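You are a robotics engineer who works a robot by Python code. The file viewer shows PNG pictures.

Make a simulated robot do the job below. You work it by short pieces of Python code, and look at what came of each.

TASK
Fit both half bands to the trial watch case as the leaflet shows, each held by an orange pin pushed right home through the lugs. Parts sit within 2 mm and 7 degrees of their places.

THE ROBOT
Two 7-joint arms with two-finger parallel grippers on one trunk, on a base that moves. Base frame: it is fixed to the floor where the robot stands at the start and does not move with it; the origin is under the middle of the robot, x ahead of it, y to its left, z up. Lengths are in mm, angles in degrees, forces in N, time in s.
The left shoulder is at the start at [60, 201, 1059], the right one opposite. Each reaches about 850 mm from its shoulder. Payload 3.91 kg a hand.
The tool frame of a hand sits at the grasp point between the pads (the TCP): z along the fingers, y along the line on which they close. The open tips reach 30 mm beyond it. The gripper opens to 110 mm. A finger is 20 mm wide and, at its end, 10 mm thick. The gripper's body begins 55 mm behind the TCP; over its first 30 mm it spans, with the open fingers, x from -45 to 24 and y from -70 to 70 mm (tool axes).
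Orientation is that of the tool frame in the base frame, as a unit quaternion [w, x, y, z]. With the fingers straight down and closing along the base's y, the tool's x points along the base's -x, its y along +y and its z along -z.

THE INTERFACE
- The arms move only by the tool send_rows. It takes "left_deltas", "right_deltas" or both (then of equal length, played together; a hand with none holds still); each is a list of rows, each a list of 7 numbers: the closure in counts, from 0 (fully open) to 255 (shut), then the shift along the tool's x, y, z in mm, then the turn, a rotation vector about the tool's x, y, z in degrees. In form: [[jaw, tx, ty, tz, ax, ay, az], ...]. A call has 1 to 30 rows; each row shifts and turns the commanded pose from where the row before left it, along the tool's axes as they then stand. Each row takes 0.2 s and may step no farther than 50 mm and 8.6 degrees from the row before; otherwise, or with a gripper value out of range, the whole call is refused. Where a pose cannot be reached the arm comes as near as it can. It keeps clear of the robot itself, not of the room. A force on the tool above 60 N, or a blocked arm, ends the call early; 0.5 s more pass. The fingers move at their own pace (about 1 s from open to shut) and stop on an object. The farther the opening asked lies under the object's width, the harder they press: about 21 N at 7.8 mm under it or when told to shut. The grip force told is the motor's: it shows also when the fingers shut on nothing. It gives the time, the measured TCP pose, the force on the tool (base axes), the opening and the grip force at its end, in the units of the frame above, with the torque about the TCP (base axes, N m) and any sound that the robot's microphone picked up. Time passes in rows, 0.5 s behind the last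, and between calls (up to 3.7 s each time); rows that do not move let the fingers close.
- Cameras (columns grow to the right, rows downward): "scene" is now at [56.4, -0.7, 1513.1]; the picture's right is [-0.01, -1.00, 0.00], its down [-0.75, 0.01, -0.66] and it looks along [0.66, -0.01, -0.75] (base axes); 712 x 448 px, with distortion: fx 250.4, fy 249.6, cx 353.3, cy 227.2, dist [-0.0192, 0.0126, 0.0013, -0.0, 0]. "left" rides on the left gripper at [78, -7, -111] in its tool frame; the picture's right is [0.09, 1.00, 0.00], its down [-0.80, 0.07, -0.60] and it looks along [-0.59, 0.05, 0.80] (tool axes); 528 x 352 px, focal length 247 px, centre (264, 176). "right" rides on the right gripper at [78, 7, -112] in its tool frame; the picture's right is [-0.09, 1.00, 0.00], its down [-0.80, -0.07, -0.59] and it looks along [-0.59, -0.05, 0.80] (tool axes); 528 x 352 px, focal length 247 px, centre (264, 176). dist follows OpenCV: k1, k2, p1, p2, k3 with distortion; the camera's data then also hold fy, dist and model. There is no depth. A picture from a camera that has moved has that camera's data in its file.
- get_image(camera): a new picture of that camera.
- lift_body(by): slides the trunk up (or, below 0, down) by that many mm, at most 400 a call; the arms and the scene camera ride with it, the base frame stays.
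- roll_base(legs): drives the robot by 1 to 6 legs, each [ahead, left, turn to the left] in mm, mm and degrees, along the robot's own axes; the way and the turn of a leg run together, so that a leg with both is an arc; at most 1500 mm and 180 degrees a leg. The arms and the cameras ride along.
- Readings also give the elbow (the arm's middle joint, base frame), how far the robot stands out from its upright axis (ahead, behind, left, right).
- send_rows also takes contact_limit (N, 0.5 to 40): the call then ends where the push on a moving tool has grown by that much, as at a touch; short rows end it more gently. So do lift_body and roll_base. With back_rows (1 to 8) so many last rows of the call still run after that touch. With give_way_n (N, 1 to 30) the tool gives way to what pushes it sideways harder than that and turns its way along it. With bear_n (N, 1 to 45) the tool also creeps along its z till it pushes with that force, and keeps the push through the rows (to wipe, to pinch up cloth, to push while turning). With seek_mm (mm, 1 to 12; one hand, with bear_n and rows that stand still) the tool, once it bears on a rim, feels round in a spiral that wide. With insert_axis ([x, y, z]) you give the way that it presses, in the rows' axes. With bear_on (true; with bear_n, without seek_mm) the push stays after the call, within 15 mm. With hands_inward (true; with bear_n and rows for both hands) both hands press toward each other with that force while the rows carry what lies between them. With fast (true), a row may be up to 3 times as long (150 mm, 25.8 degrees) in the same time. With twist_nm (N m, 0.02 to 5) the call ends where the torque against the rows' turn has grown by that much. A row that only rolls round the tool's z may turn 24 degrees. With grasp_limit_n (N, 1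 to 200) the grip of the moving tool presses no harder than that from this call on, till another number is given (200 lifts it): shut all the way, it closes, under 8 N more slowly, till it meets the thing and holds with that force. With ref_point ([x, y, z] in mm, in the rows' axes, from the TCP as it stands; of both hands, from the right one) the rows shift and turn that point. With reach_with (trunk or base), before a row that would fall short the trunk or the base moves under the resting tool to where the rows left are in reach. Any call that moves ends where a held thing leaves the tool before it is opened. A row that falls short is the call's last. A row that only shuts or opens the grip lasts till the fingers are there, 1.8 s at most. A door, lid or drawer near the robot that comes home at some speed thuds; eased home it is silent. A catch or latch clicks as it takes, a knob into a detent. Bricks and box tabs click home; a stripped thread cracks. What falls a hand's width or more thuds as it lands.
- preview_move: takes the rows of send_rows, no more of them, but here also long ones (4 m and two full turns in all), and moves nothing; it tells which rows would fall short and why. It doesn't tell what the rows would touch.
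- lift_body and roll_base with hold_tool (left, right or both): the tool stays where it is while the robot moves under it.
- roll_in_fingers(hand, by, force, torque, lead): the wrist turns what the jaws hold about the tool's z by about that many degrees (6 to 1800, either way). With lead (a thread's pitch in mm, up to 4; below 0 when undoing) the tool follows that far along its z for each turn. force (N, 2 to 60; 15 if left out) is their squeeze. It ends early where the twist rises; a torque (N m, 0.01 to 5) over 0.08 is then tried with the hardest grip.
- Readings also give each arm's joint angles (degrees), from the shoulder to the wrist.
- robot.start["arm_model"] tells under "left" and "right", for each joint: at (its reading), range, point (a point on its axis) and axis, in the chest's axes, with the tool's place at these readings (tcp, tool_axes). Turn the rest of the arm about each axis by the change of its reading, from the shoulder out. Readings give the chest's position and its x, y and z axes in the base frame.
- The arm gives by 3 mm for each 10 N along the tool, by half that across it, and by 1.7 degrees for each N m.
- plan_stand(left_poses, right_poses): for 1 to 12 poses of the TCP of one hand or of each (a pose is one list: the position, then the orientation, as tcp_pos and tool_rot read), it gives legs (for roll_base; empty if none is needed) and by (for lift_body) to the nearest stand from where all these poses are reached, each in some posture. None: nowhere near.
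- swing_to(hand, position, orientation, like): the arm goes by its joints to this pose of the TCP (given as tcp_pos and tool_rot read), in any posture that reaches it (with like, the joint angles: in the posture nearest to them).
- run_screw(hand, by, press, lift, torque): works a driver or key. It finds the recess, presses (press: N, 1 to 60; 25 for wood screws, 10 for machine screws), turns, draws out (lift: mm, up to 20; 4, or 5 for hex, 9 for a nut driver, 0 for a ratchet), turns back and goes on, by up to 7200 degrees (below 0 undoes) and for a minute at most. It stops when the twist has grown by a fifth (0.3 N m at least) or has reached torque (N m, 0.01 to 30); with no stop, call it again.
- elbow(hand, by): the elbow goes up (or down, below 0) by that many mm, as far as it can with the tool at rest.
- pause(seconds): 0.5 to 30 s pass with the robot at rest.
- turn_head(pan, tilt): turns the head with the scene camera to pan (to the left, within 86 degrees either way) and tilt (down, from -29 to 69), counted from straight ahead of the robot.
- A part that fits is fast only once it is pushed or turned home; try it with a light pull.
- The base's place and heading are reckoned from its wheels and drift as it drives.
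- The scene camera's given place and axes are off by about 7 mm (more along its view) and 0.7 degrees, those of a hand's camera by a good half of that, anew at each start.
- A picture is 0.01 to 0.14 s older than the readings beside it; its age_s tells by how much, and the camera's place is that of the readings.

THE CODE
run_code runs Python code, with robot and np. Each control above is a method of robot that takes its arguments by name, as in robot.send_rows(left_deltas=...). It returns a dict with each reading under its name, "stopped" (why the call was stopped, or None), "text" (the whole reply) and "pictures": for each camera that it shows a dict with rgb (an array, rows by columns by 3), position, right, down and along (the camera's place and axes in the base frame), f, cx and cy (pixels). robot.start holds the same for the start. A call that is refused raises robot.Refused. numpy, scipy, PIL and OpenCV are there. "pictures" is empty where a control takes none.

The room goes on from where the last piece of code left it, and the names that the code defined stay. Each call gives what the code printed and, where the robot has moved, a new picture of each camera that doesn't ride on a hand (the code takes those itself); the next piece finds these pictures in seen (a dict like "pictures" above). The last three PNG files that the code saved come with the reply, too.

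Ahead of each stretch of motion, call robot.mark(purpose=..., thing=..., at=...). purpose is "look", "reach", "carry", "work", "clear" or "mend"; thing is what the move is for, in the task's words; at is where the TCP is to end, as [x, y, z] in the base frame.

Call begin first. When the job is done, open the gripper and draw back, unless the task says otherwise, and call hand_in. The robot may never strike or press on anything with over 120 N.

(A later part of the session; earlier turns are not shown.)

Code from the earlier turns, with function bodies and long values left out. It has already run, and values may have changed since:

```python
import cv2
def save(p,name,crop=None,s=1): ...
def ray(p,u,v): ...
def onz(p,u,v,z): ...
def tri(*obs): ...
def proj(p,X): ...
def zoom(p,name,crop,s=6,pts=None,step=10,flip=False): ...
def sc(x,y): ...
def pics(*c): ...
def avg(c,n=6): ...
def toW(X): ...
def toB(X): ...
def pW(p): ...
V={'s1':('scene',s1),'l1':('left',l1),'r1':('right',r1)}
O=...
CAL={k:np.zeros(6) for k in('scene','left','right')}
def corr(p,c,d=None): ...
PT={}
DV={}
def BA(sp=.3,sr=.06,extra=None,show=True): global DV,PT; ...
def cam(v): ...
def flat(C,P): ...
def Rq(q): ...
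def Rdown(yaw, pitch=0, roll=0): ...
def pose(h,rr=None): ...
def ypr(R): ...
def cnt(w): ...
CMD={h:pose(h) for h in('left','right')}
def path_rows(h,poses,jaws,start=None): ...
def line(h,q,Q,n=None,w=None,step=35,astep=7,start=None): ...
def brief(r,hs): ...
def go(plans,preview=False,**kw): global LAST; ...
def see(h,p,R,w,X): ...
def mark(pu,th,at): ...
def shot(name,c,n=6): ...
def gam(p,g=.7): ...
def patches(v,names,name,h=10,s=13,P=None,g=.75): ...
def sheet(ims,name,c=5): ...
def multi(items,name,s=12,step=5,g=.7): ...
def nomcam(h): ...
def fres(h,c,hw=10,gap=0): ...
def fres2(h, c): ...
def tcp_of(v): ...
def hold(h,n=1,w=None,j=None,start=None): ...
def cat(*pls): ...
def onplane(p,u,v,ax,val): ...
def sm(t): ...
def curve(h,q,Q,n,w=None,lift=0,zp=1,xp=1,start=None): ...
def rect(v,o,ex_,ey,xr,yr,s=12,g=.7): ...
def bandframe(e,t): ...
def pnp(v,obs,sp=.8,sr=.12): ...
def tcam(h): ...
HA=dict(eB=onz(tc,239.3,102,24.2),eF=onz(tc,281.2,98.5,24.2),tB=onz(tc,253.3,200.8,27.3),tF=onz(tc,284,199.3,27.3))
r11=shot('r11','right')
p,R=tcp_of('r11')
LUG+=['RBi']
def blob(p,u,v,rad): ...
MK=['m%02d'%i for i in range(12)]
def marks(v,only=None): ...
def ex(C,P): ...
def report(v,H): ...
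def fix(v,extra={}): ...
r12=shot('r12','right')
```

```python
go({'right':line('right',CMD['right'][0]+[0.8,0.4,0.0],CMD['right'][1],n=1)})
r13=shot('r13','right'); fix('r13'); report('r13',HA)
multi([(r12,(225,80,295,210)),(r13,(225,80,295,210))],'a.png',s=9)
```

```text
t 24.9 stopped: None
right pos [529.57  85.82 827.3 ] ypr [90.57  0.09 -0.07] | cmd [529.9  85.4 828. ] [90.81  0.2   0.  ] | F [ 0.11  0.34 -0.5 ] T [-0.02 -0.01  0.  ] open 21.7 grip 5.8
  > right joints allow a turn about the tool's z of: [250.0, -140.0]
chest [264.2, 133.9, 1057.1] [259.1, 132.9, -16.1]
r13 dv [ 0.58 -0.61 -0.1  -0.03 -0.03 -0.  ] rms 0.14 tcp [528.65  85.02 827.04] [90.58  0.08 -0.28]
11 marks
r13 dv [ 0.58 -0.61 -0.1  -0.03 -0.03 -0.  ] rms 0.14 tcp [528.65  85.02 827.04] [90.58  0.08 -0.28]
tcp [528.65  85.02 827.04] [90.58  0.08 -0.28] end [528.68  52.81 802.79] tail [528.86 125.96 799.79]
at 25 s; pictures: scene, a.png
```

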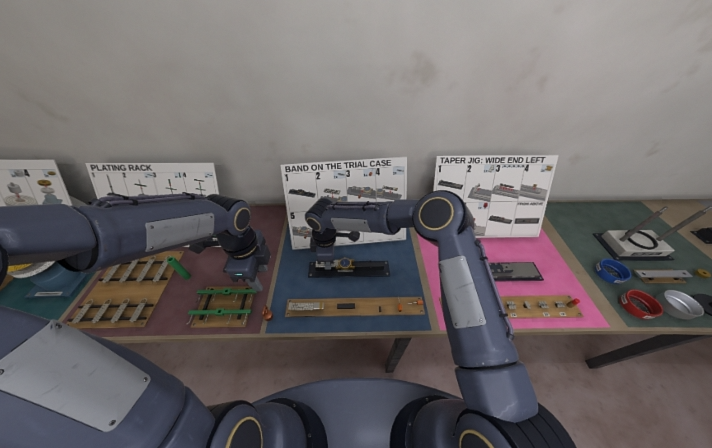

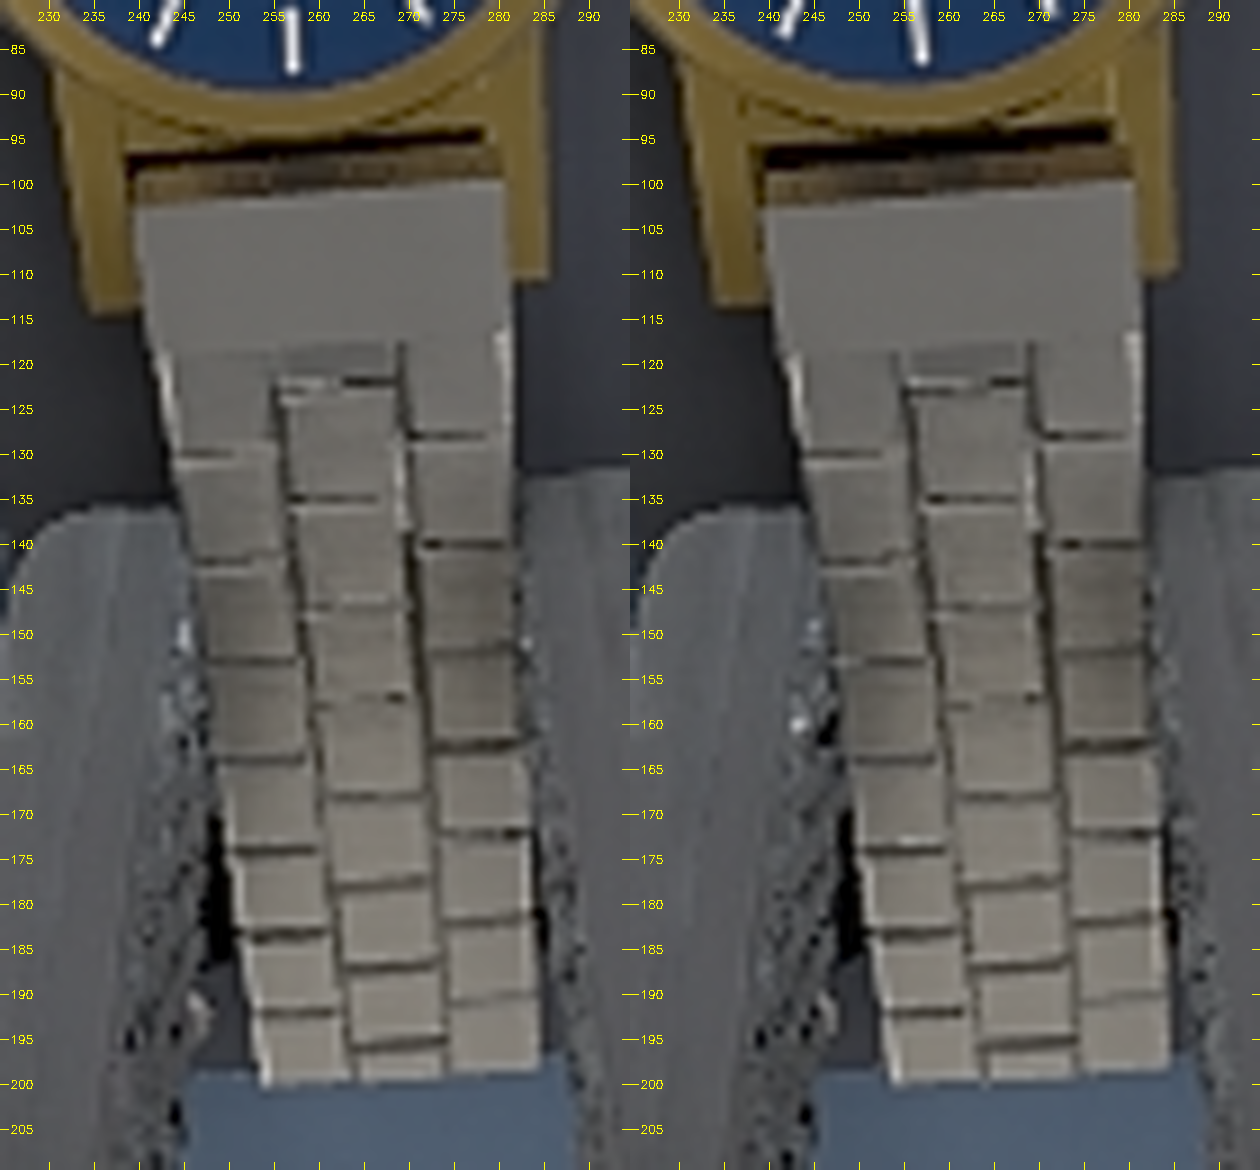

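```python
go({'right':line('right',CMD['right'][0]+[1.0,0.0,0.0],CMD['right'][1],n=1)})
r14=shot('r14','right'); fix('r14'); report('r14',HA)
multi([(r13,(225,80,295,210)),(r14,(225,80,295,210))],'a.png',s=9)
```

```text
t 25.4 stopped: None
right pos [531.54  85.14 826.4 ] ypr [90.57  0.18 -0.14] | cmd [530.9  85.4 828. ] [90.81  0.2   0.  ] | F [-1.66 -0.38 -0.7 ] T [-0.01  0.06 -0.06] open 21.7 grip 5.7
  > right joints allow a turn about the tool's z of: [250.0, -140.0]
chest [264.1, 133.9, 1057.1] [259.1, 132.9, -16.1]
r14 dv [ 1.09 -1.71 -0.07 -0.08 -0.06  0.01] rms 0.13 tcp [529.99  84.85 827.04] [90.56  0.13 -0.18]
11 marks
r14 dv [ 1.09 -1.71 -0.07 -0.08 -0.06  0.01] rms 0.13 tcp [529.99  84.85 827.04] [90.56  0.13 -0.18]
tcp [529.99  84.85 827.04] [90.56  0.13 -0.18] end [529.96  52.66 802.76] tail [530.16 125.81 799.83]
at 25 s; pictures: scene, a.png
```

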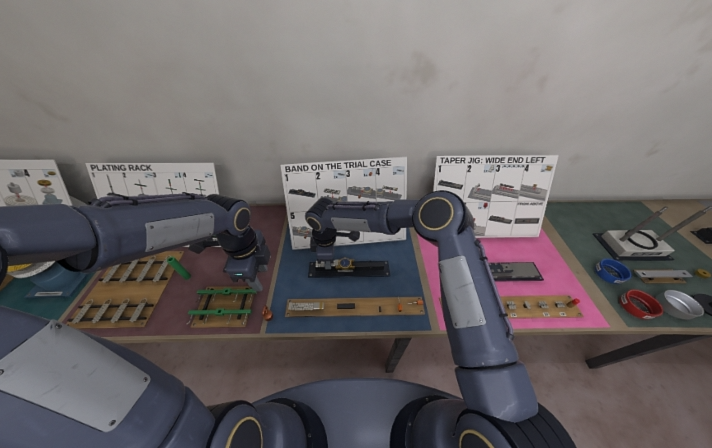

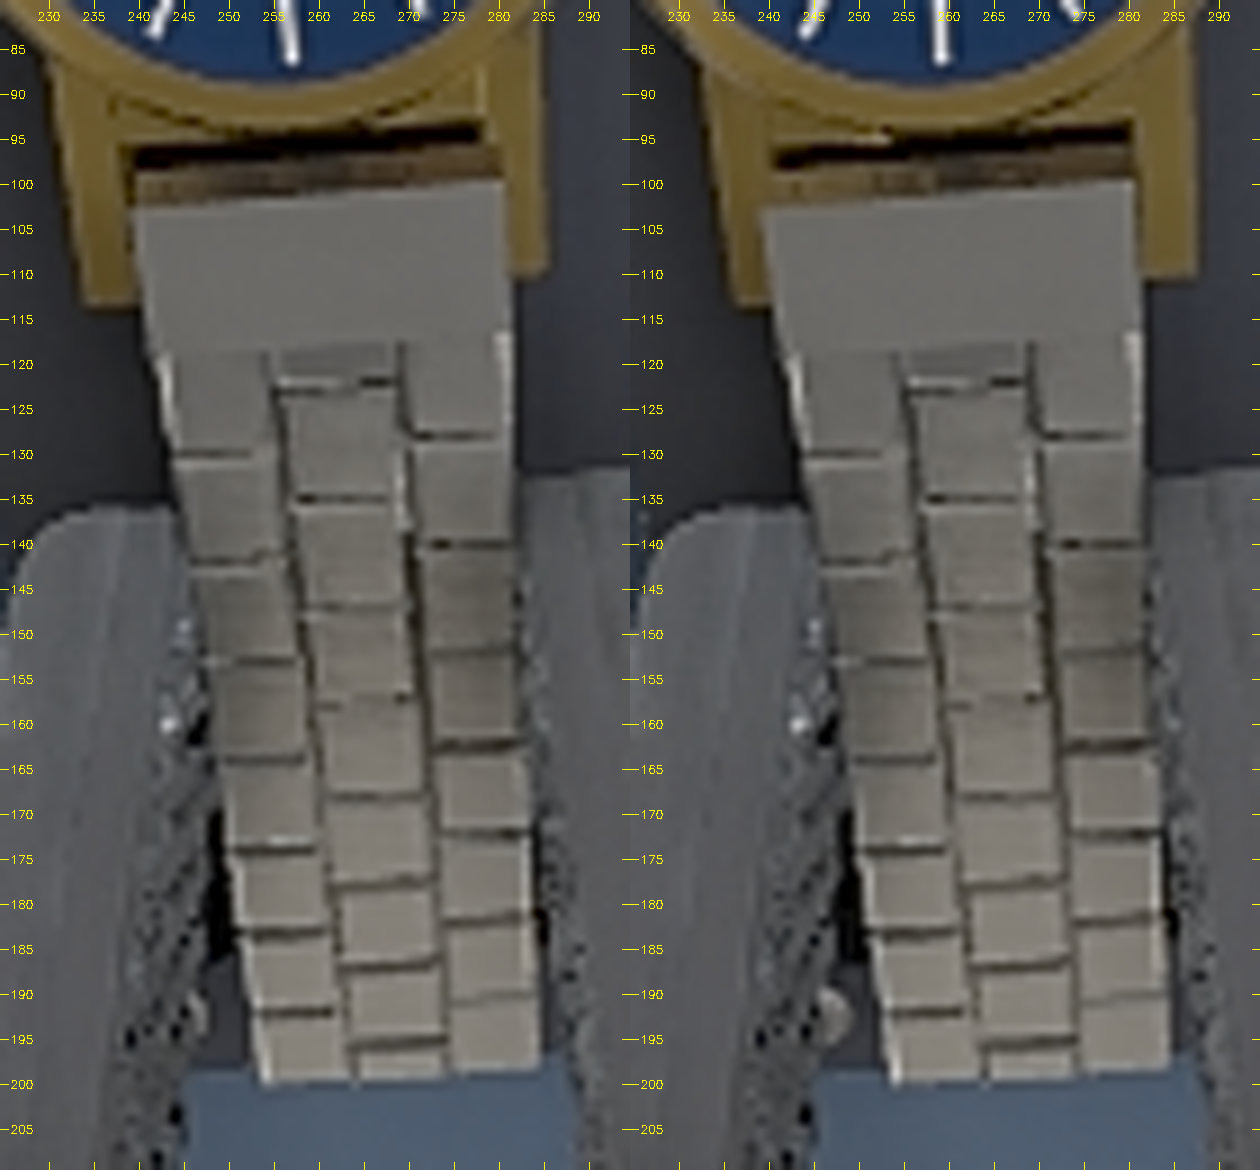

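```python
c0,Q=CMD['right']
go({'right':([(c0+d,Q) for d in np.array([[-.1,0,-1.5],[-.4,-.1,-3],[-.6,-.2,-4.5],[-.7,-.3,-6],[-.7,-.3,-7],[-.7,-.3,-7.8],[-.7,-.3,-8.5],[-.7,-.3,-9.2],[-.7,-.3,-9.9]])],[255]*9)},contact_limit=3)
r15=shot('r15','right'); fix('r15'); report('r15',HA)
multi([(r14,(225,80,295,210)),(r15,(225,80,295,210))],'a.png',s=9)
```

```text
t 27.3 stopped: stopped in row 7 (right hand): the force on the tool changed by as much as was asked; the commanded pose now lies on the row's line, as far along as the tool got
right pos [530.19  84.03 820.5 ] ypr [90.57  0.18 -0.14] | cmd [530.19  84.03 820.5 ] [90.57  0.18 -0.14] | F [-1.32 -0.48 -0.7 ] T [ 0.03 -0.01 -0.01] open 21.7 grip 5.8
  > right joints allow a turn about the tool's z of: [260.0, -140.0]
  > stopped in row 7 (right hand): the force on the tool changed by as much as was asked; the commanded pose now lies on the row's line, as far along as the tool got
chest [264.2, 133.9, 1057.1] [259.1, 132.9, -16.1]
r15 dv [-0.71  0.49  0.44  0.03  0.03  0.02] rms 0.14 tcp [529.94  83.61 821.19] [90.55  0.16 -0.22]
11 marks
r15 dv [-0.71  0.49  0.44  0.03  0.03  0.02] rms 0.14 tcp [529.94  83.61 821.19] [90.55  0.16 -0.22]
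tcp [529.94  83.61 821.19] [90.55  0.16 -0.22] end [529.92  51.43 796.9 ] tail [530.14 124.59 794.01]
at 27 s; pictures: scene, a.png
```

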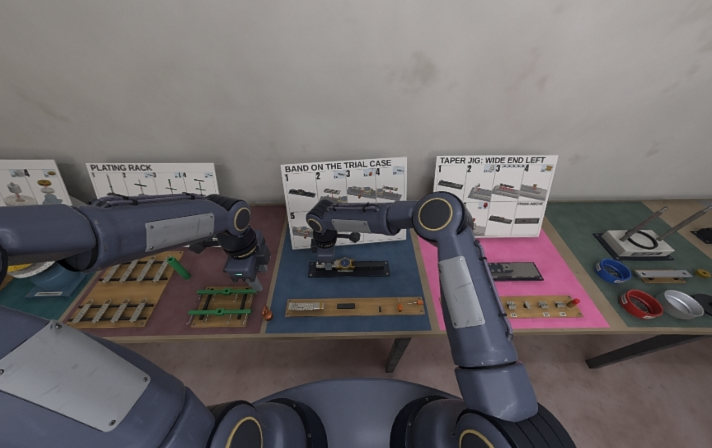

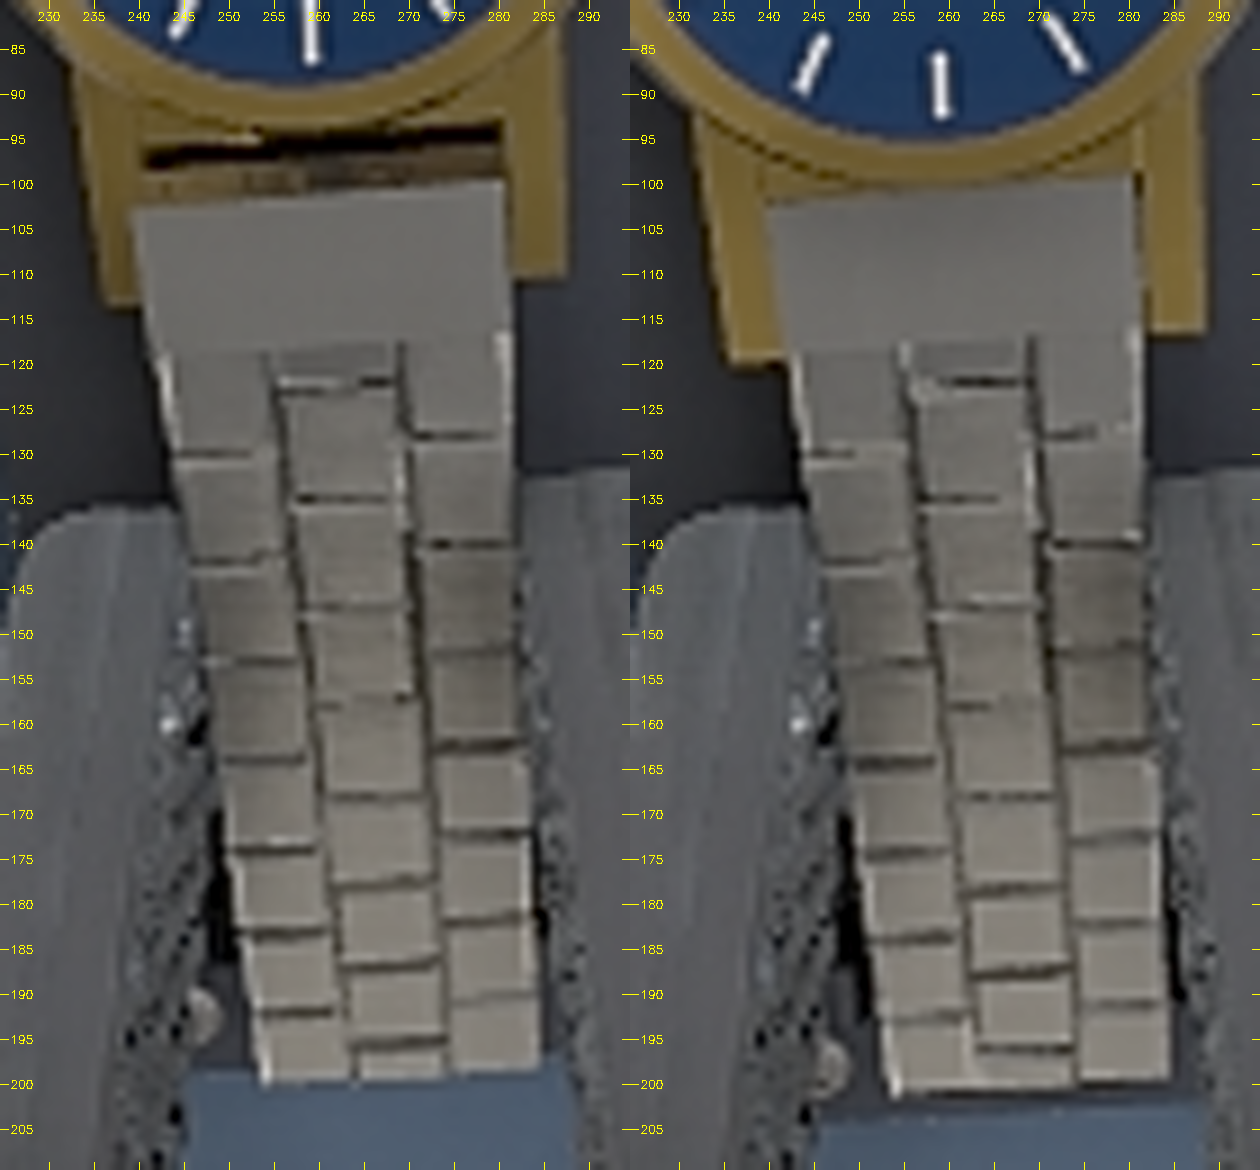

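```python
mark('clear','short half band',(515,75,850))
c0,Q=CMD['right']
go({'right':cat(hold('right',1,w=33),([(c0+[0,0,10],Q),(c0+[-3,-2,22],Rdown(87)),(c0+[-12,-10,32],Rdown(80))],[cnt(33)]*3))})
r16=shot('r16','right'); fix('r16')
zoom(gam(r16),'a.png',(150,0,350,225),4.5)
print('p1 junction',tri((cam('r1'),273,36.3),(cam('l1'),24.3,20.8),(cam('r2'),211.7,128.5)))
print('p1 head',tri((cam('r1'),272.6,28.6),(cam('l1'),20.5,11.3),(cam('r2'),204.2,123.3)))
print('p2 junction',tri((cam('r1'),235.7,45),(cam('r2'),194.3,158.5)))
```

```text
t 28.8 stopped: None
right pos [517.53  74.54 853.9 ] ypr [80.43 -0.    0.  ] | cmd [518.19  74.03 852.5 ] [80. -0.  0.] | F [ 0.25 -0.86 -0.1 ] T [ 0.01  0.   -0.01] open 33.7 grip 0.0
  > right joints allow a turn about the tool's z of: [250.0, -160.0]
chest [264.0, 133.8, 1057.1] [259.0, 132.9, -16.1]
r16 dv [-0.95 -0.85 -0.16 -0.05  0.06  0.01] rms 0.14 tcp [517.16  73.15 854.5 ] [80.33  0.03 -0.12]
11 marks
r16 dv [-0.95 -0.85 -0.16 -0.05  0.06  0.01] rms 0.14 tcp [517.16  73.15 854.5 ] [80.33  0.03 -0.12]
p1 junction (array([ 393.35, -133.73,  776.76]), [0.19, 0.23, 0.36])
p1 head (array([ 383.37, -133.7 ,  776.67]), [0.26, 0.33, 0.53])
p2 junction (array([ 400.51, -189.76,  769.33]), [0.0, 0.0])
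at 29 s; pictures: scene, a.png
```

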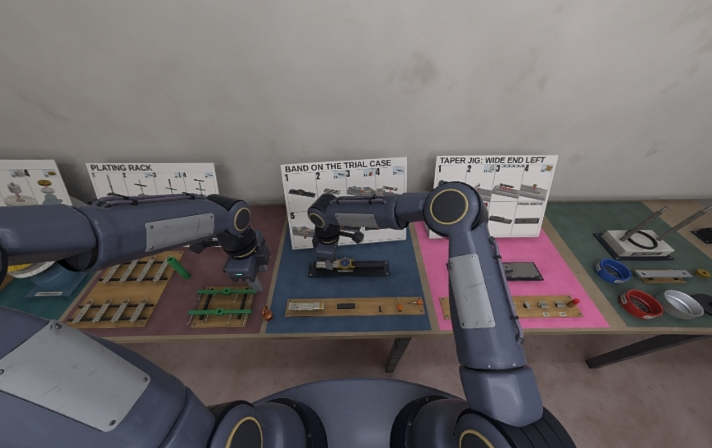

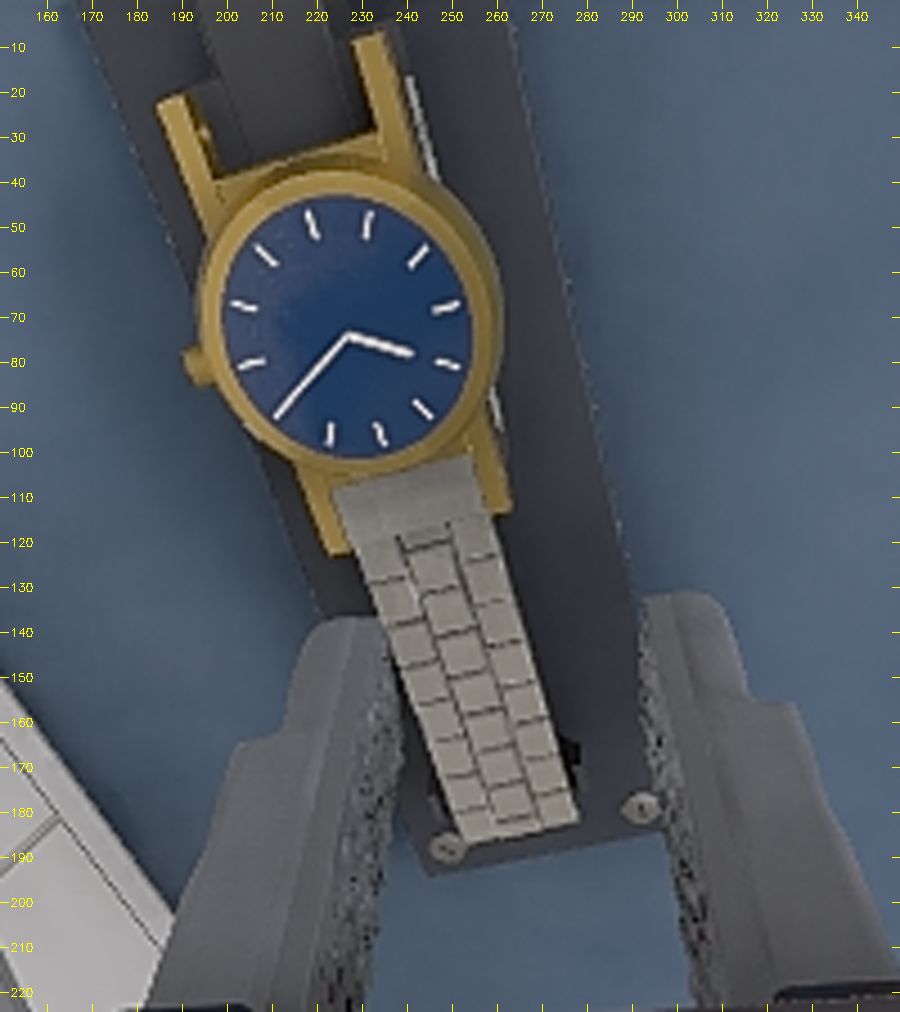

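```python
mark('reach','first orange pin',(377.5,-133.7,797))
pl={'right':curve('right',(377.5,-133.7,820),Rdown(-0.3),11,zp=2)}
go(pl,preview=True); go(pl)
r17=shot('r17','right'); p,R=tcp_of('r17'); print(p,ypr(R))
save(gam(r17),'a.png',s=2.5)
zoom(gam(r17),'b.png',(130,100,290,205),9,step=5)
```

```text
every row is in reach
t 31.4 stopped: None
right pos [ 376.12 -135.1   820.5 ] ypr [0.   0.1  0.13] | cmd [ 377.5 -133.7  820. ] [-0.3 -0.   0. ] | F [-0.3 -0.4  0.2] T [-0.01 -0.   -0.02] open 33.7 grip 0.1
  > right joints allow a turn about the tool's z of: [220.0, -250.0]
chest [263.6, 133.4, 1056.9] [259.1, 132.9, -16.1]
[ 375.94 -134.55  820.34] [-0.12  0.11  0.15]
at 31 s; pictures: scene, a.png, b.png
```

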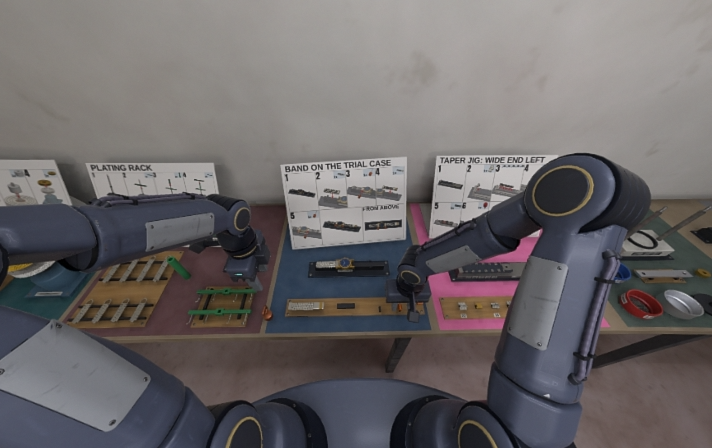

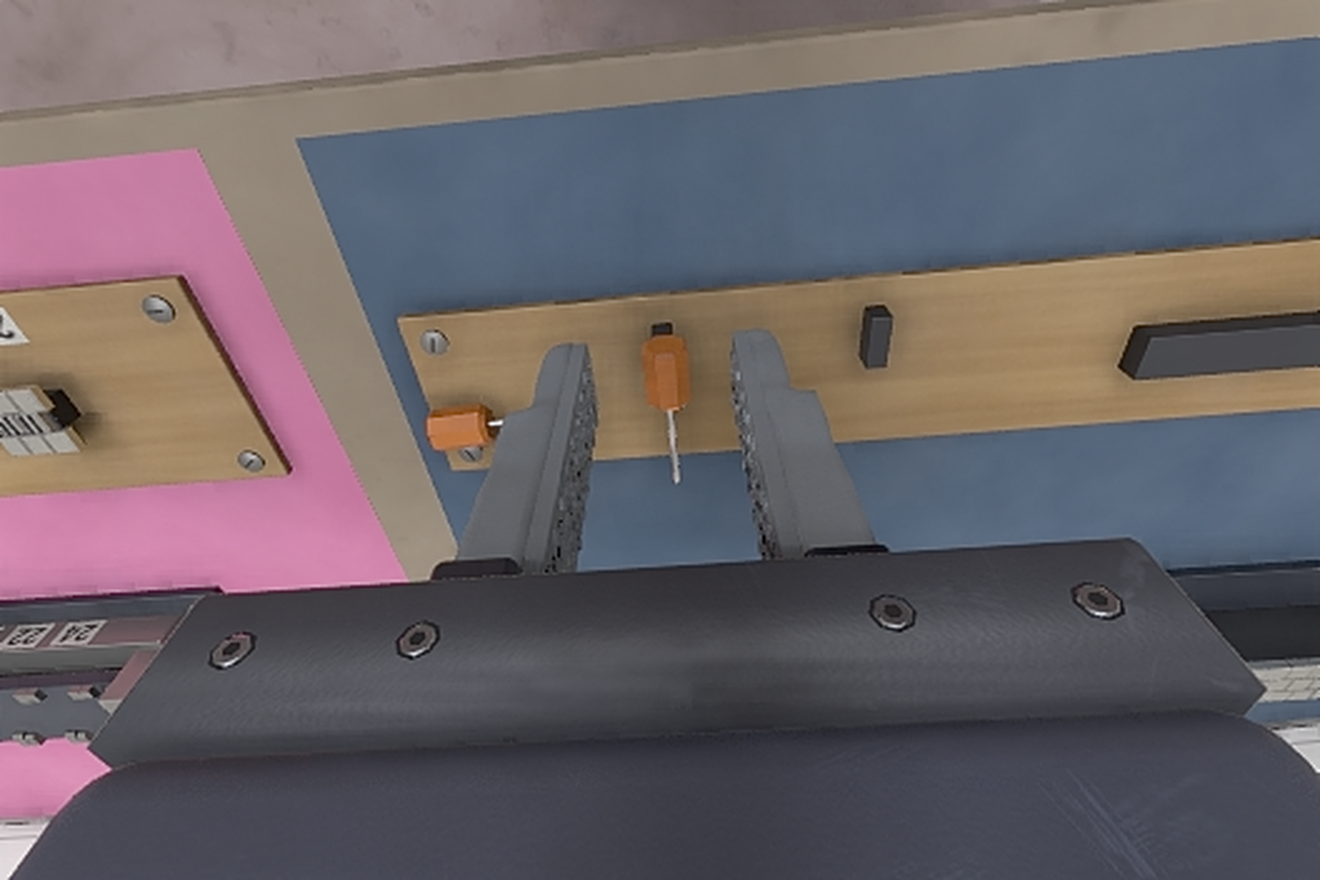

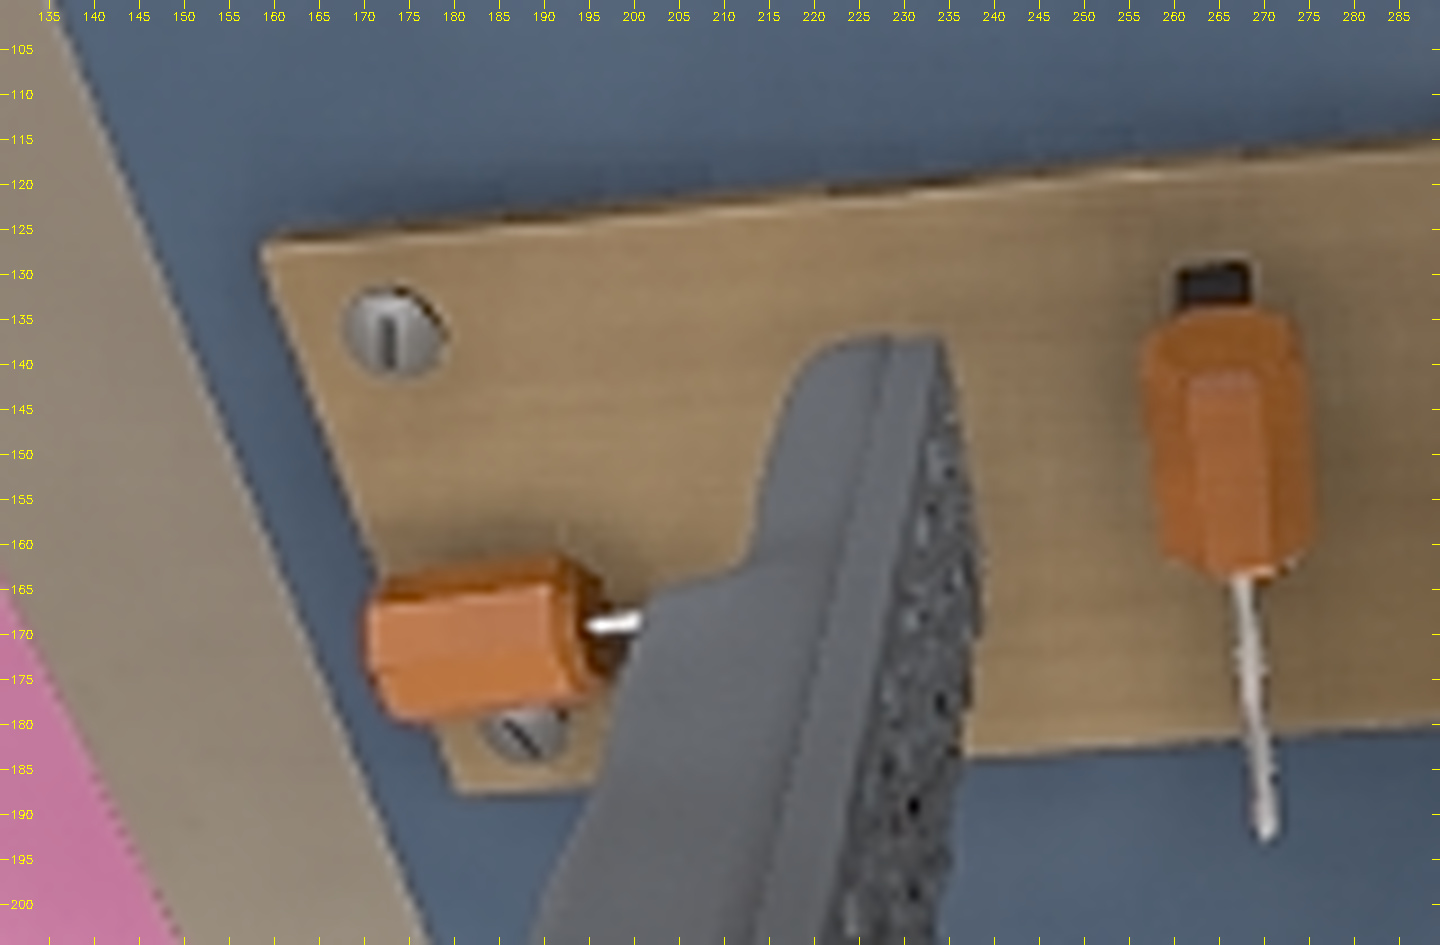

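```python
O['r17']=dict(tFR=(173.5,136.3),tBR=(188.2,180.5),p1t=(270.3,193.2))
BA(sp=.7,sr=.12,extra=ex,show=False); print(CAL['right'],DV['r17'],PT['p1t'],PT['tFR'],PT['tBR'],PT['hLF'],PT['m03'],PT['m09'])
c=cam('r17'); p,R=tcp_of('r17'); print(p,ypr(R))
z=PT['p1t'][2]
print('top rear/front',onz(c,265.5,141,z+6.2),onz(c,267.2,163.5,z+6.2),'sides',onz(c,257,150,z+2.5),onz(c,275.3,149,z+2.5),'shaft',onz(c,267.6,165,z),onz(c,270.3,193.2,z))
```

```text
[-1.05 -2.9   6.34  0.34  0.28  0.05] [-0.35  0.01 -0.25 -0.02  0.05  0.03] [ 422.97 -133.81  777.37] [ 374.62 -199.67  764.52] [ 414.59 -199.82  764.53] [515.06  56.97 792.59] [529.82  44.4  800.82] [529.71  16.65 800.82]
[ 375.5  -134.55  820.03] [-0.09  0.07  0.12]
top rear/front [ 374.09 -133.62  783.57] [ 391.38 -133.9   783.57] sides [ 382.34 -140.02  779.87] [ 382.69 -127.68  779.87] shaft [ 396.76 -133.93  777.37] [ 423.24 -133.89  777.37]
at 31 s; pictures: none, as the robot has not moved
```

```python
go({'right':line('right',(377.8,-133.4,798),Rdown(-0.3),n=3,w=22)})
r18=shot('r18','right'); p,R=tcp_of('r18'); print(p,ypr(R))
zoom(gam(r18),'b.png',(135,115,295,220),9,step=5,pts=proj(cam('r18'),np.array([PT[k] for k in('tFR','tBR','p1t','p2t')])))
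```

```text
t 32.9 stopped: None
right pos [ 377.74 -132.44  797.7 ] ypr [0.12 0.1  0.13] | cmd [ 377.8 -133.4  798. ] [-0.3 -0.   0. ] | F [-1.2   0.18 -0.8 ] T [-0.03  0.    0.01] open 21.7 grip 0.1
  > right joints allow a turn about the tool's z of: [220.0, -250.0]
chest [263.7, 133.4, 1056.9] [259.1, 132.9, -16.1]
[ 376.06 -132.59  798.51] [-0.1   0.16  0.07]
at 33 s; pictures: scene, b.png
```

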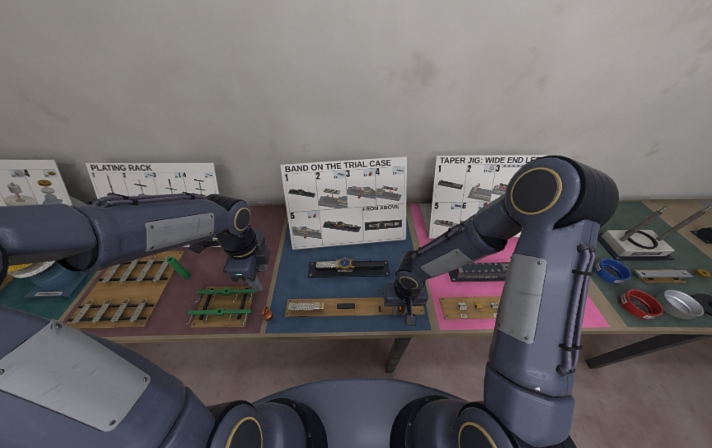

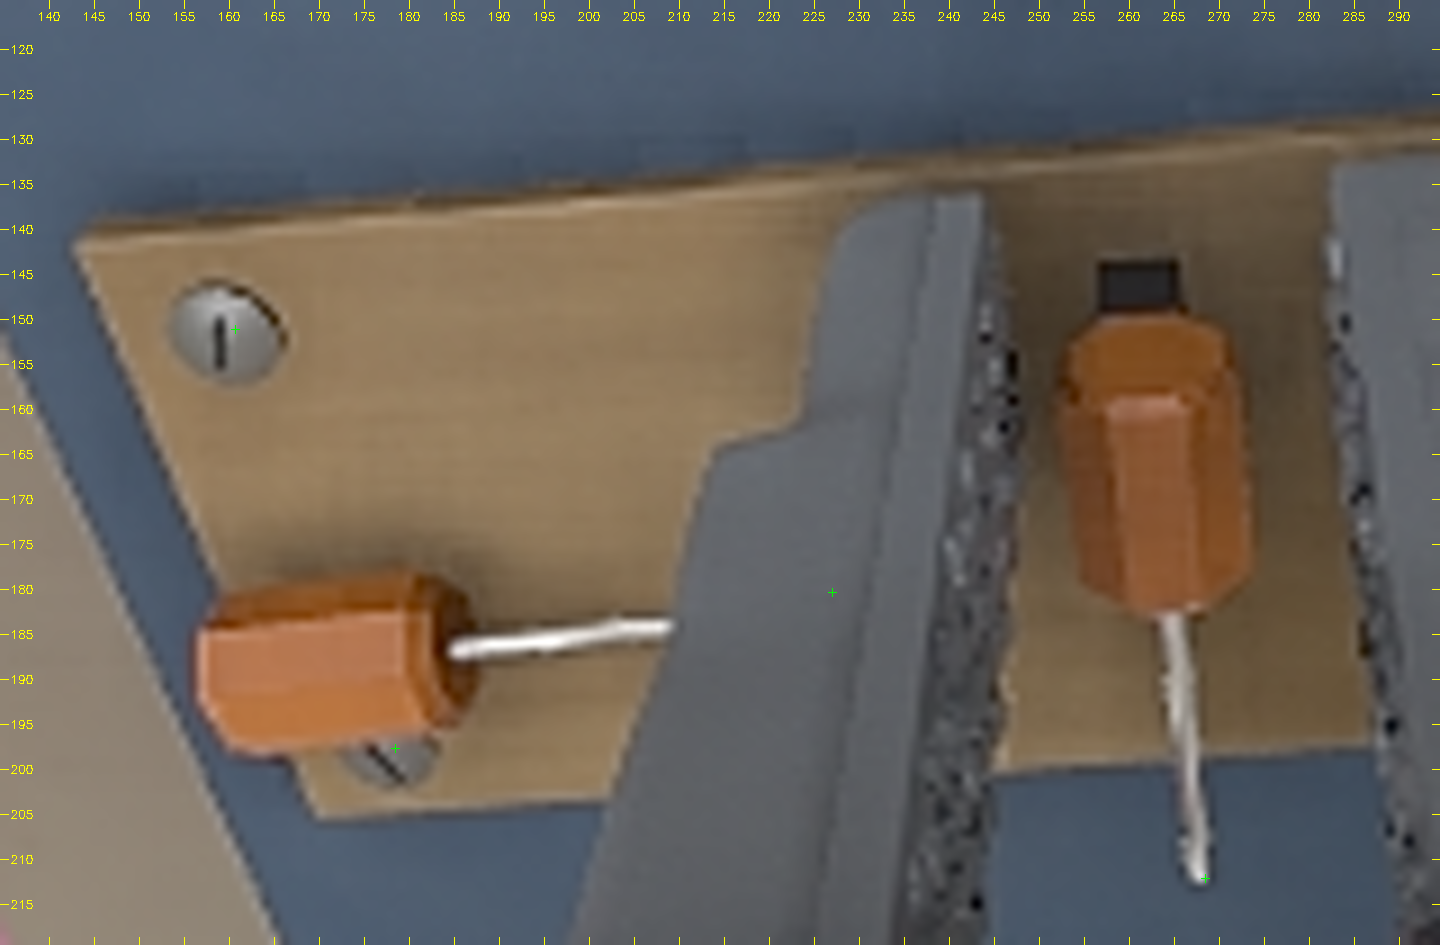

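```python
O['r18']=dict(tFR=(159.8,151.7),tBR=(178,198),p1t=(267.9,213))
a=line('right',CMD['right'][0]+[0.3,-1.5,0],CMD['right'][1],n=1)
go({'right':cat(a,hold('right',1,j=255,start=a[0][-1]))},grasp_limit_n=200)
r19=shot('r19','right'); p,R=tcp_of('r19'); print(p,ypr(R))
zoom(gam(r19),'b.png',(135,115,295,220),9,step=5,pts=proj(cam('r19'),np.array([PT[k] for k in('tFR','tBR','p1t','p2t')])))
```

```text
t 33.8 stopped: None
right pos [ 377.29 -134.13  798.8 ] ypr [ 0.   -0.02  0.11] | cmd [ 378.1 -134.9  798. ] [-0.3 -0.   0. ] | F [ 0.64 -1.48 -0.2 ] T [-0.02  0.   -0.02] open 11.2 grip 20.9
  > right joints allow a turn about the tool's z of: [220.0, -250.0]
chest [263.7, 133.5, 1056.9] [259.1, 132.9, -16.1]
[ 377.25 -134.02  798.92] [-0.15  0.03  0.11]
at 34 s; pictures: scene, b.png
```

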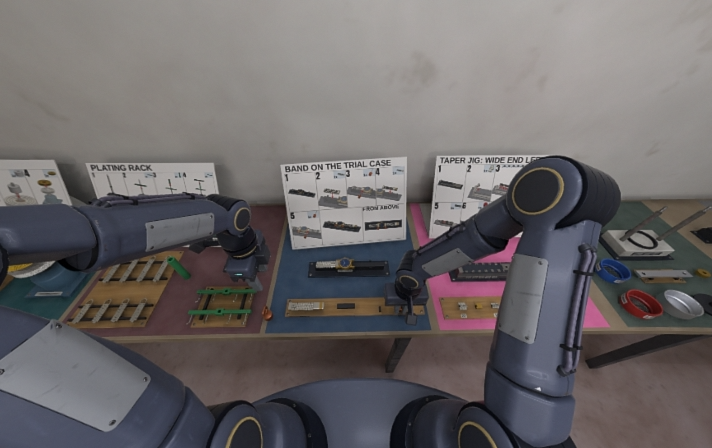

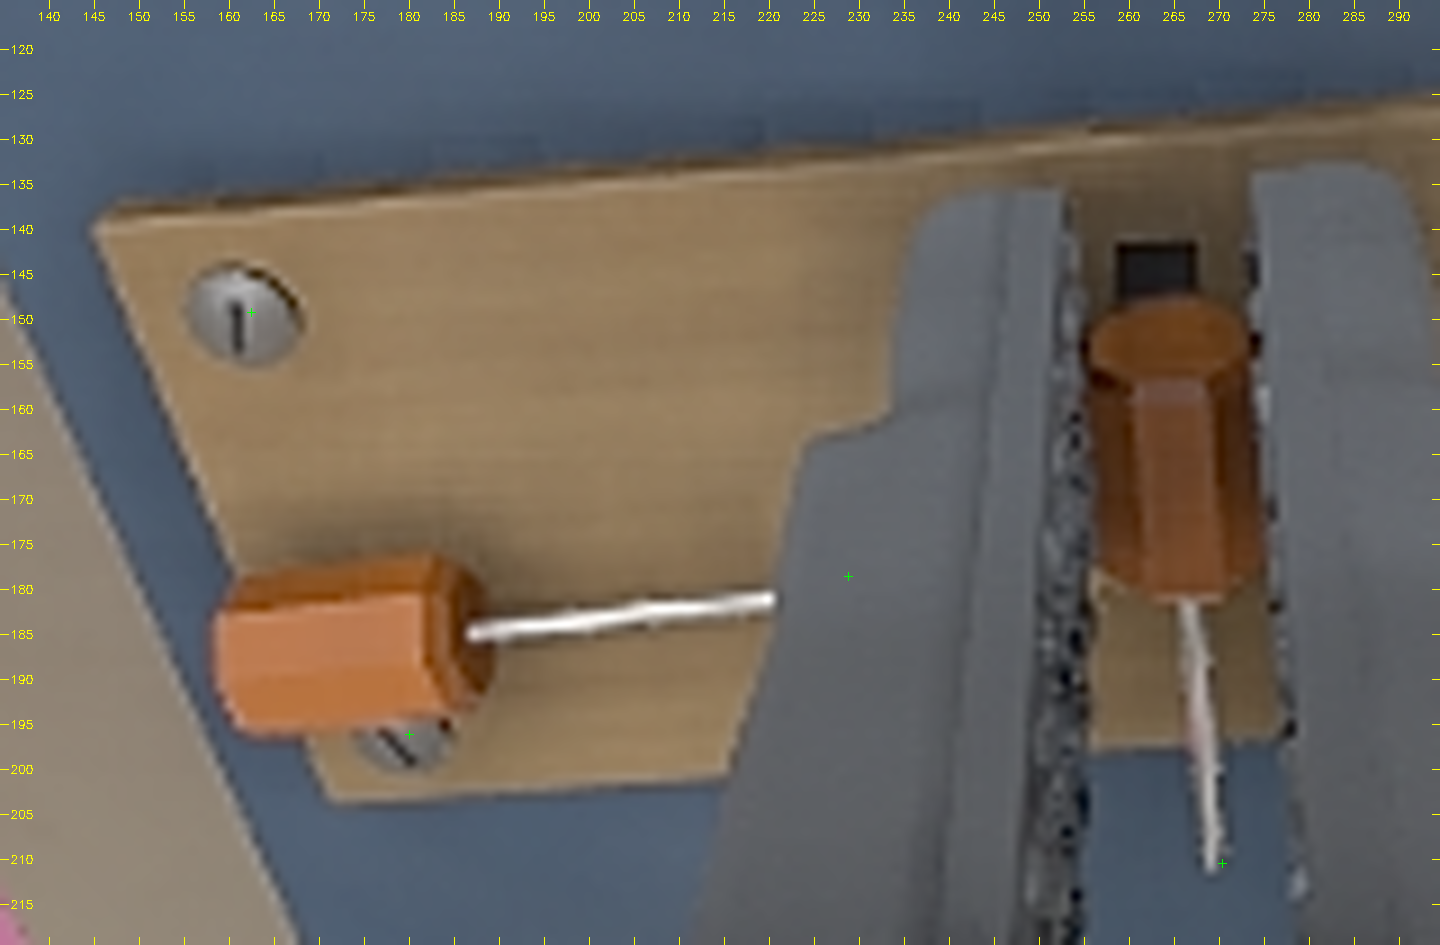

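```python
O['r19']=dict(tFR=(161.8,149.5),tBR=(179.6,196.1))
O['r18']['p2j']=(184.5,187); O['r19']['p2j']=(186.4,185); O['r17']['p2j']=(194.7,169.1); O['r2']['p2j']=(194.3,158.5); O['r1']['p2j']=(235.7,45)
BA(sp=.7,sr=.12,extra=ex,show=False); print(CAL['right'],DV['r18'],DV['r19'],PT['p1t'],PT['p2t'],PT['p2j'],PT['hLF'],PT['hLB'])
p,R=tcp_of('r19'); print(p,ypr(R)); tc=tcam('right')
t0=R.T@(PT['p1t']-p); print('tip in tool',t0,'by ray',onplane(tc,269.3,211.7,0,t0[0]),onplane(tc,269.3,211.7,2,t0[2]),'shaft',onplane(tc,266.7,182,2,t0[2]))
TIP=(onplane(tc,269.3,211.7,0,t0[0])+onplane(tc,269.3,211.7,2,t0[2]))/2
HL=np.array([515.0,56.92,792.4]); Q=Rdown(-0.2)
tgt=HL-Rdown(0)@TIP+[-10,0,0]; print(tgt)
p0=CMD['right'][0]; n=12; poses=[]
for t in np.arange(1,n+1)/n:
    q=p0+(tgt-p0)*sm((t-.08)/.85); q[0]=p0[0]+(tgt[0]-p0[0])*np.clip((t-.08)/.92,0,1); q[2]=p0[2]+(tgt[2]-p0[2])*sm(t*3)+20*np.sin(np.pi*min(1,t*1.09))**.8*(t<.91); poses.append((q,Q))
mark('carry','first orange pin',tgt)
go({'right':(poses,[255]*n)})
r20=shot('r20','right'); p,R=tcp_of('r20'); print(p,ypr(R))
zoom(gam(r20),'a.png',(40,130,420,235),3.7,pts=proj(cam('r20'),np.array([PT[k] for k in('fFL','fFR','hLF','hRF','laLb','laRb')])))
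zoom(gam(r20),'b.png',(240,140,300,230),11,step=5)
```

```text
[-1.05 -2.91  6.34  0.34  0.29  0.03] [-0.13  0.23 -0.27  0.01  0.02  0.02] [-0.04  0.15 -0.05  0.01 -0.    0.01] [ 423.03 -133.89  777.58] [ 399.73 -160.54  767.66] [ 400.68 -189.67  769.81] [515.09  56.93 792.59] [541.12  56.85 792.07]
[ 377.22 -133.84  798.88] [-0.14  0.03  0.13]
tip in tool [-45.81   0.02  21.32] by ray [-45.81  -0.47  20.52] [-46.6   -0.51  21.32] shaft [-20.05  -0.27  21.32]
[458.8   57.41 813.32]
t 36.6 stopped: None
right pos [456.68  57.81 813.8 ] ypr [ 0.12 -0.02  0.11] | cmd [458.8   57.41 813.32] [-0.2 -0.   0. ] | F [-0.77 -0.22 -0.1 ] T [-0.02  0.02 -0.04] open 11.1 grip 20.7
  > right joints allow a turn about the tool's z of: [180.0, -250.0]
chest [264.0, 133.9, 1057.0] [259.0, 132.9, -16.1]
[455.39  58.54 815.06] [-0.11 -0.03  0.03]
at 37 s; pictures: scene, a.png, b.png
```

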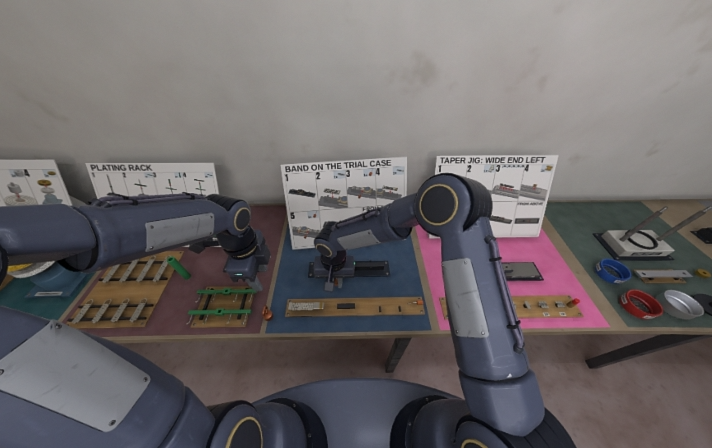

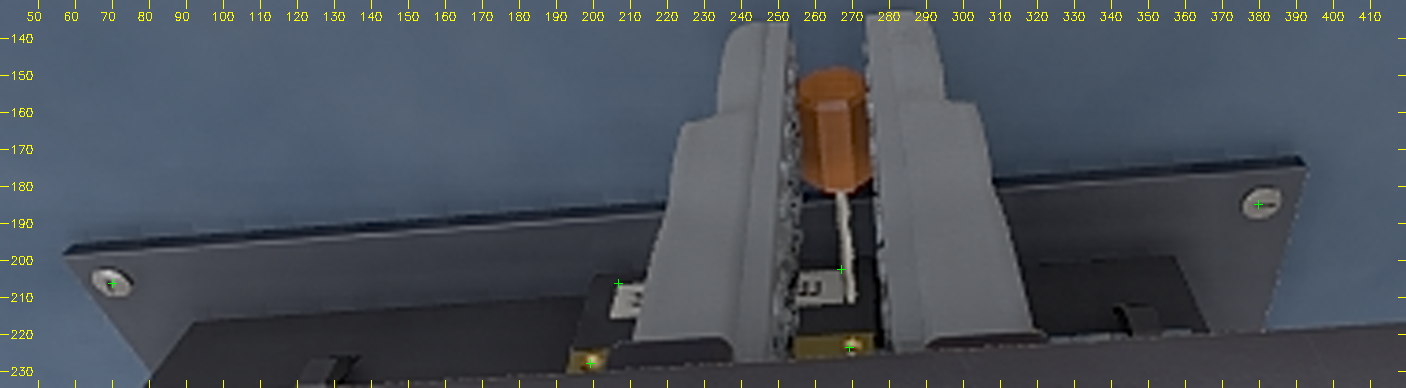

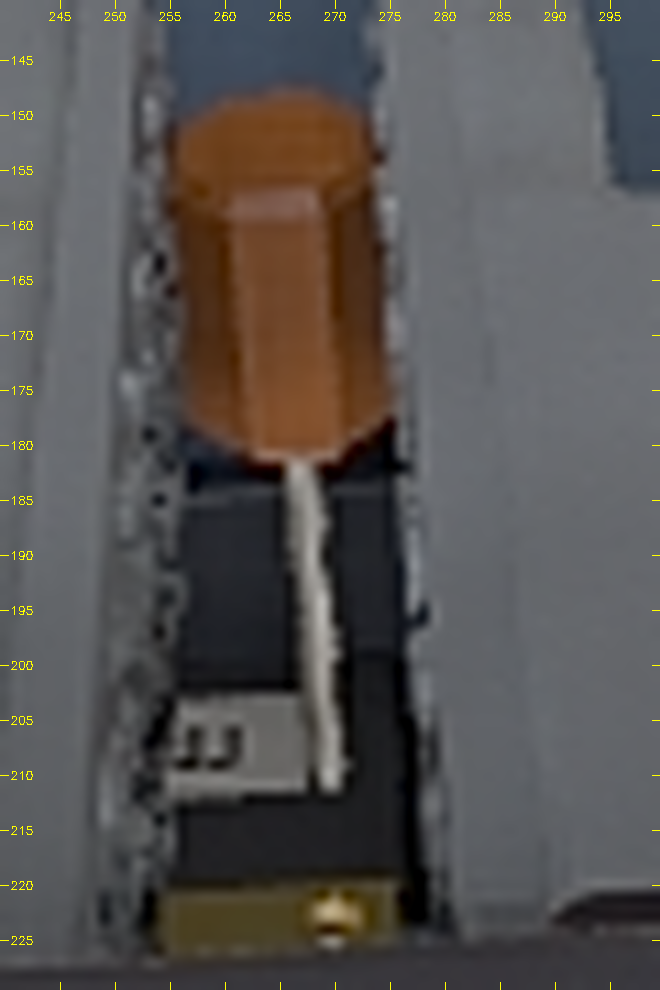

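```python
from scipy import ndimage as ndi
def screw(v,n,h=10):
    u,w=proj(cam(v),PT[n])[0]; x0,y0=int(round(u))-h,int(round(w))-h; s=8
    a=cv2.resize(V[v][1]['f32'][y0:y0+2*h+1,x0:x0+2*h+1,0],None,fx=s,fy=s,interpolation=cv2.INTER_CUBIC)
    m=ndi.binary_fill_holes(ndi.binary_closing(a>(np.median(a)*.55+.45*np.percentile(a,95)),iterations=6)); L,k=ndi.label(m); i=1+np.argmax(ndi.sum(m,L,range(1,k+1)))
    y,x=ndi.center_of_mass(L==i); return (float(x0+(x+.5)/s-.5),float(y0+(y+.5)/s-.5))
O['r20']=dict(fFL=screw('r20','fFL'),fFR=screw('r20','fFR'),laLb=(267.3,202.2),laLt=(267.7,211.6),laRb=(205.3,206.3),hLF=(270,223)); print(O['r20'])
BA(sp=.7,sr=.12,extra=ex,show=False); print(CAL['right'],DV['r20'],{k:PT[k] for k in('p1t','hLF','hLB','hRF','hRB','LF1','fFL','fFR')})
p,R=tcp_of('r19'); print('tip in tool',R.T@(PT['p1t']-p),TIP)
p,R=tcp_of('r20'); print(p,ypr(R),'tip',p+R@TIP)
print('lug bottom',onplane(cam('r20'),270,219.7,0,515),'lug end',onplane(cam('r20'),275.8,222,0,515),'hole',onplane(cam('r20'),270,223,0,515))
sheet(patches('r20',['fFL','fFR','hLF','hRF','laRb'],''),'a.png')
```

```text
{'fFL': (380.6420592520641, 184.48448882952889), 'fFR': (69.4942340546697, 206.0030965261959), 'laLb': (267.3, 202.2), 'laLt': (267.7, 211.6), 'laRb': (205.3, 206.3), 'hLF': (270, 223)}
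[-1.1  -2.92  6.45  0.34  0.3   0.04] [ 0.56 -0.3  -0.5  -0.01  0.    0.  ] {'p1t': array([ 423.01, -133.86,  777.56]), 'hLF': array([514.95,  57.02, 792.62]), 'hLB': array([541.06,  56.88, 792.07]), 'hRF': array([515.07,   4.03, 792.42]), 'hRB': array([541.11,   3.87, 791.8 ]), 'LF1': array([514.95,  61.68, 796.68]), 'fFL': array([507.62, 146.18, 765.69]), 'fFR': array([ 507.54, -110.42,  765.69])}
tip in tool [-45.79   0.03  21.34] [-46.2   -0.49  20.92]
[455.95  58.23 814.56] [-0.1  -0.03  0.03] tip [502.14  57.67 793.61]
lug bottom [515.    57.35 788.94] lug end [515.    61.58 791.64] hole [515.    57.26 792.26]
at 37 s; pictures: a.png
```

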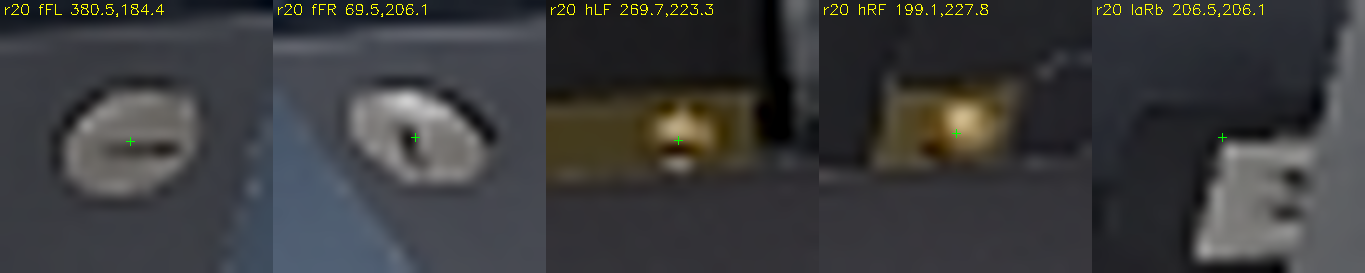

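```python
HL=np.array([515.0,56.98,792.65])
def pinlook(v,H,h='right',T_=None,crop=(240,140,300,230)):
    q=shot(v,h); obs={}
    for n in('fFL','fFR'):
        u,w=proj(cam(v),PT[n])[0]
        if 11<u<516: obs[n]=screw(v,n)
    p,R=pnp(v,obs); t=p+R@(TIP if T_ is None else T_); print('tip',t,'minus hole',t-H); return q
go({'right':line('right',(467.6,57.0,813.3),Rdown(0.15),n=3)})
r21=pinlook('r21',HL)
multi([(r20,(240,140,300,230)),(r21,(240,140,300,230))],'a.png',s=11)
```

```text
t 37.6 stopped: None
right pos [465.92  57.88 813.8 ] ypr [ 0.47 -0.02  0.11] | cmd [467.6  57.  813.3] [ 0.15 -0.    0.  ] | F [ 0.39 -0.62  0.3 ] T [-0.01 -0.    0.  ] open 11.1 grip 21.0
  > right joints allow a turn about the tool's z of: [180.0, -240.0]
chest [264.1, 133.9, 1057.0] [259.1, 132.9, -16.1]
r21 dv [ 0.14 -0.3   0.82 -0.07 -0.05  0.  ] rms 0.05 tcp [465.23  57.12 814.16] [ 0.4  -0.04  0.02]
tip [511.42  56.96 793.21] minus hole [-3.58 -0.02  0.56]
at 38 s; pictures: scene, a.png
```

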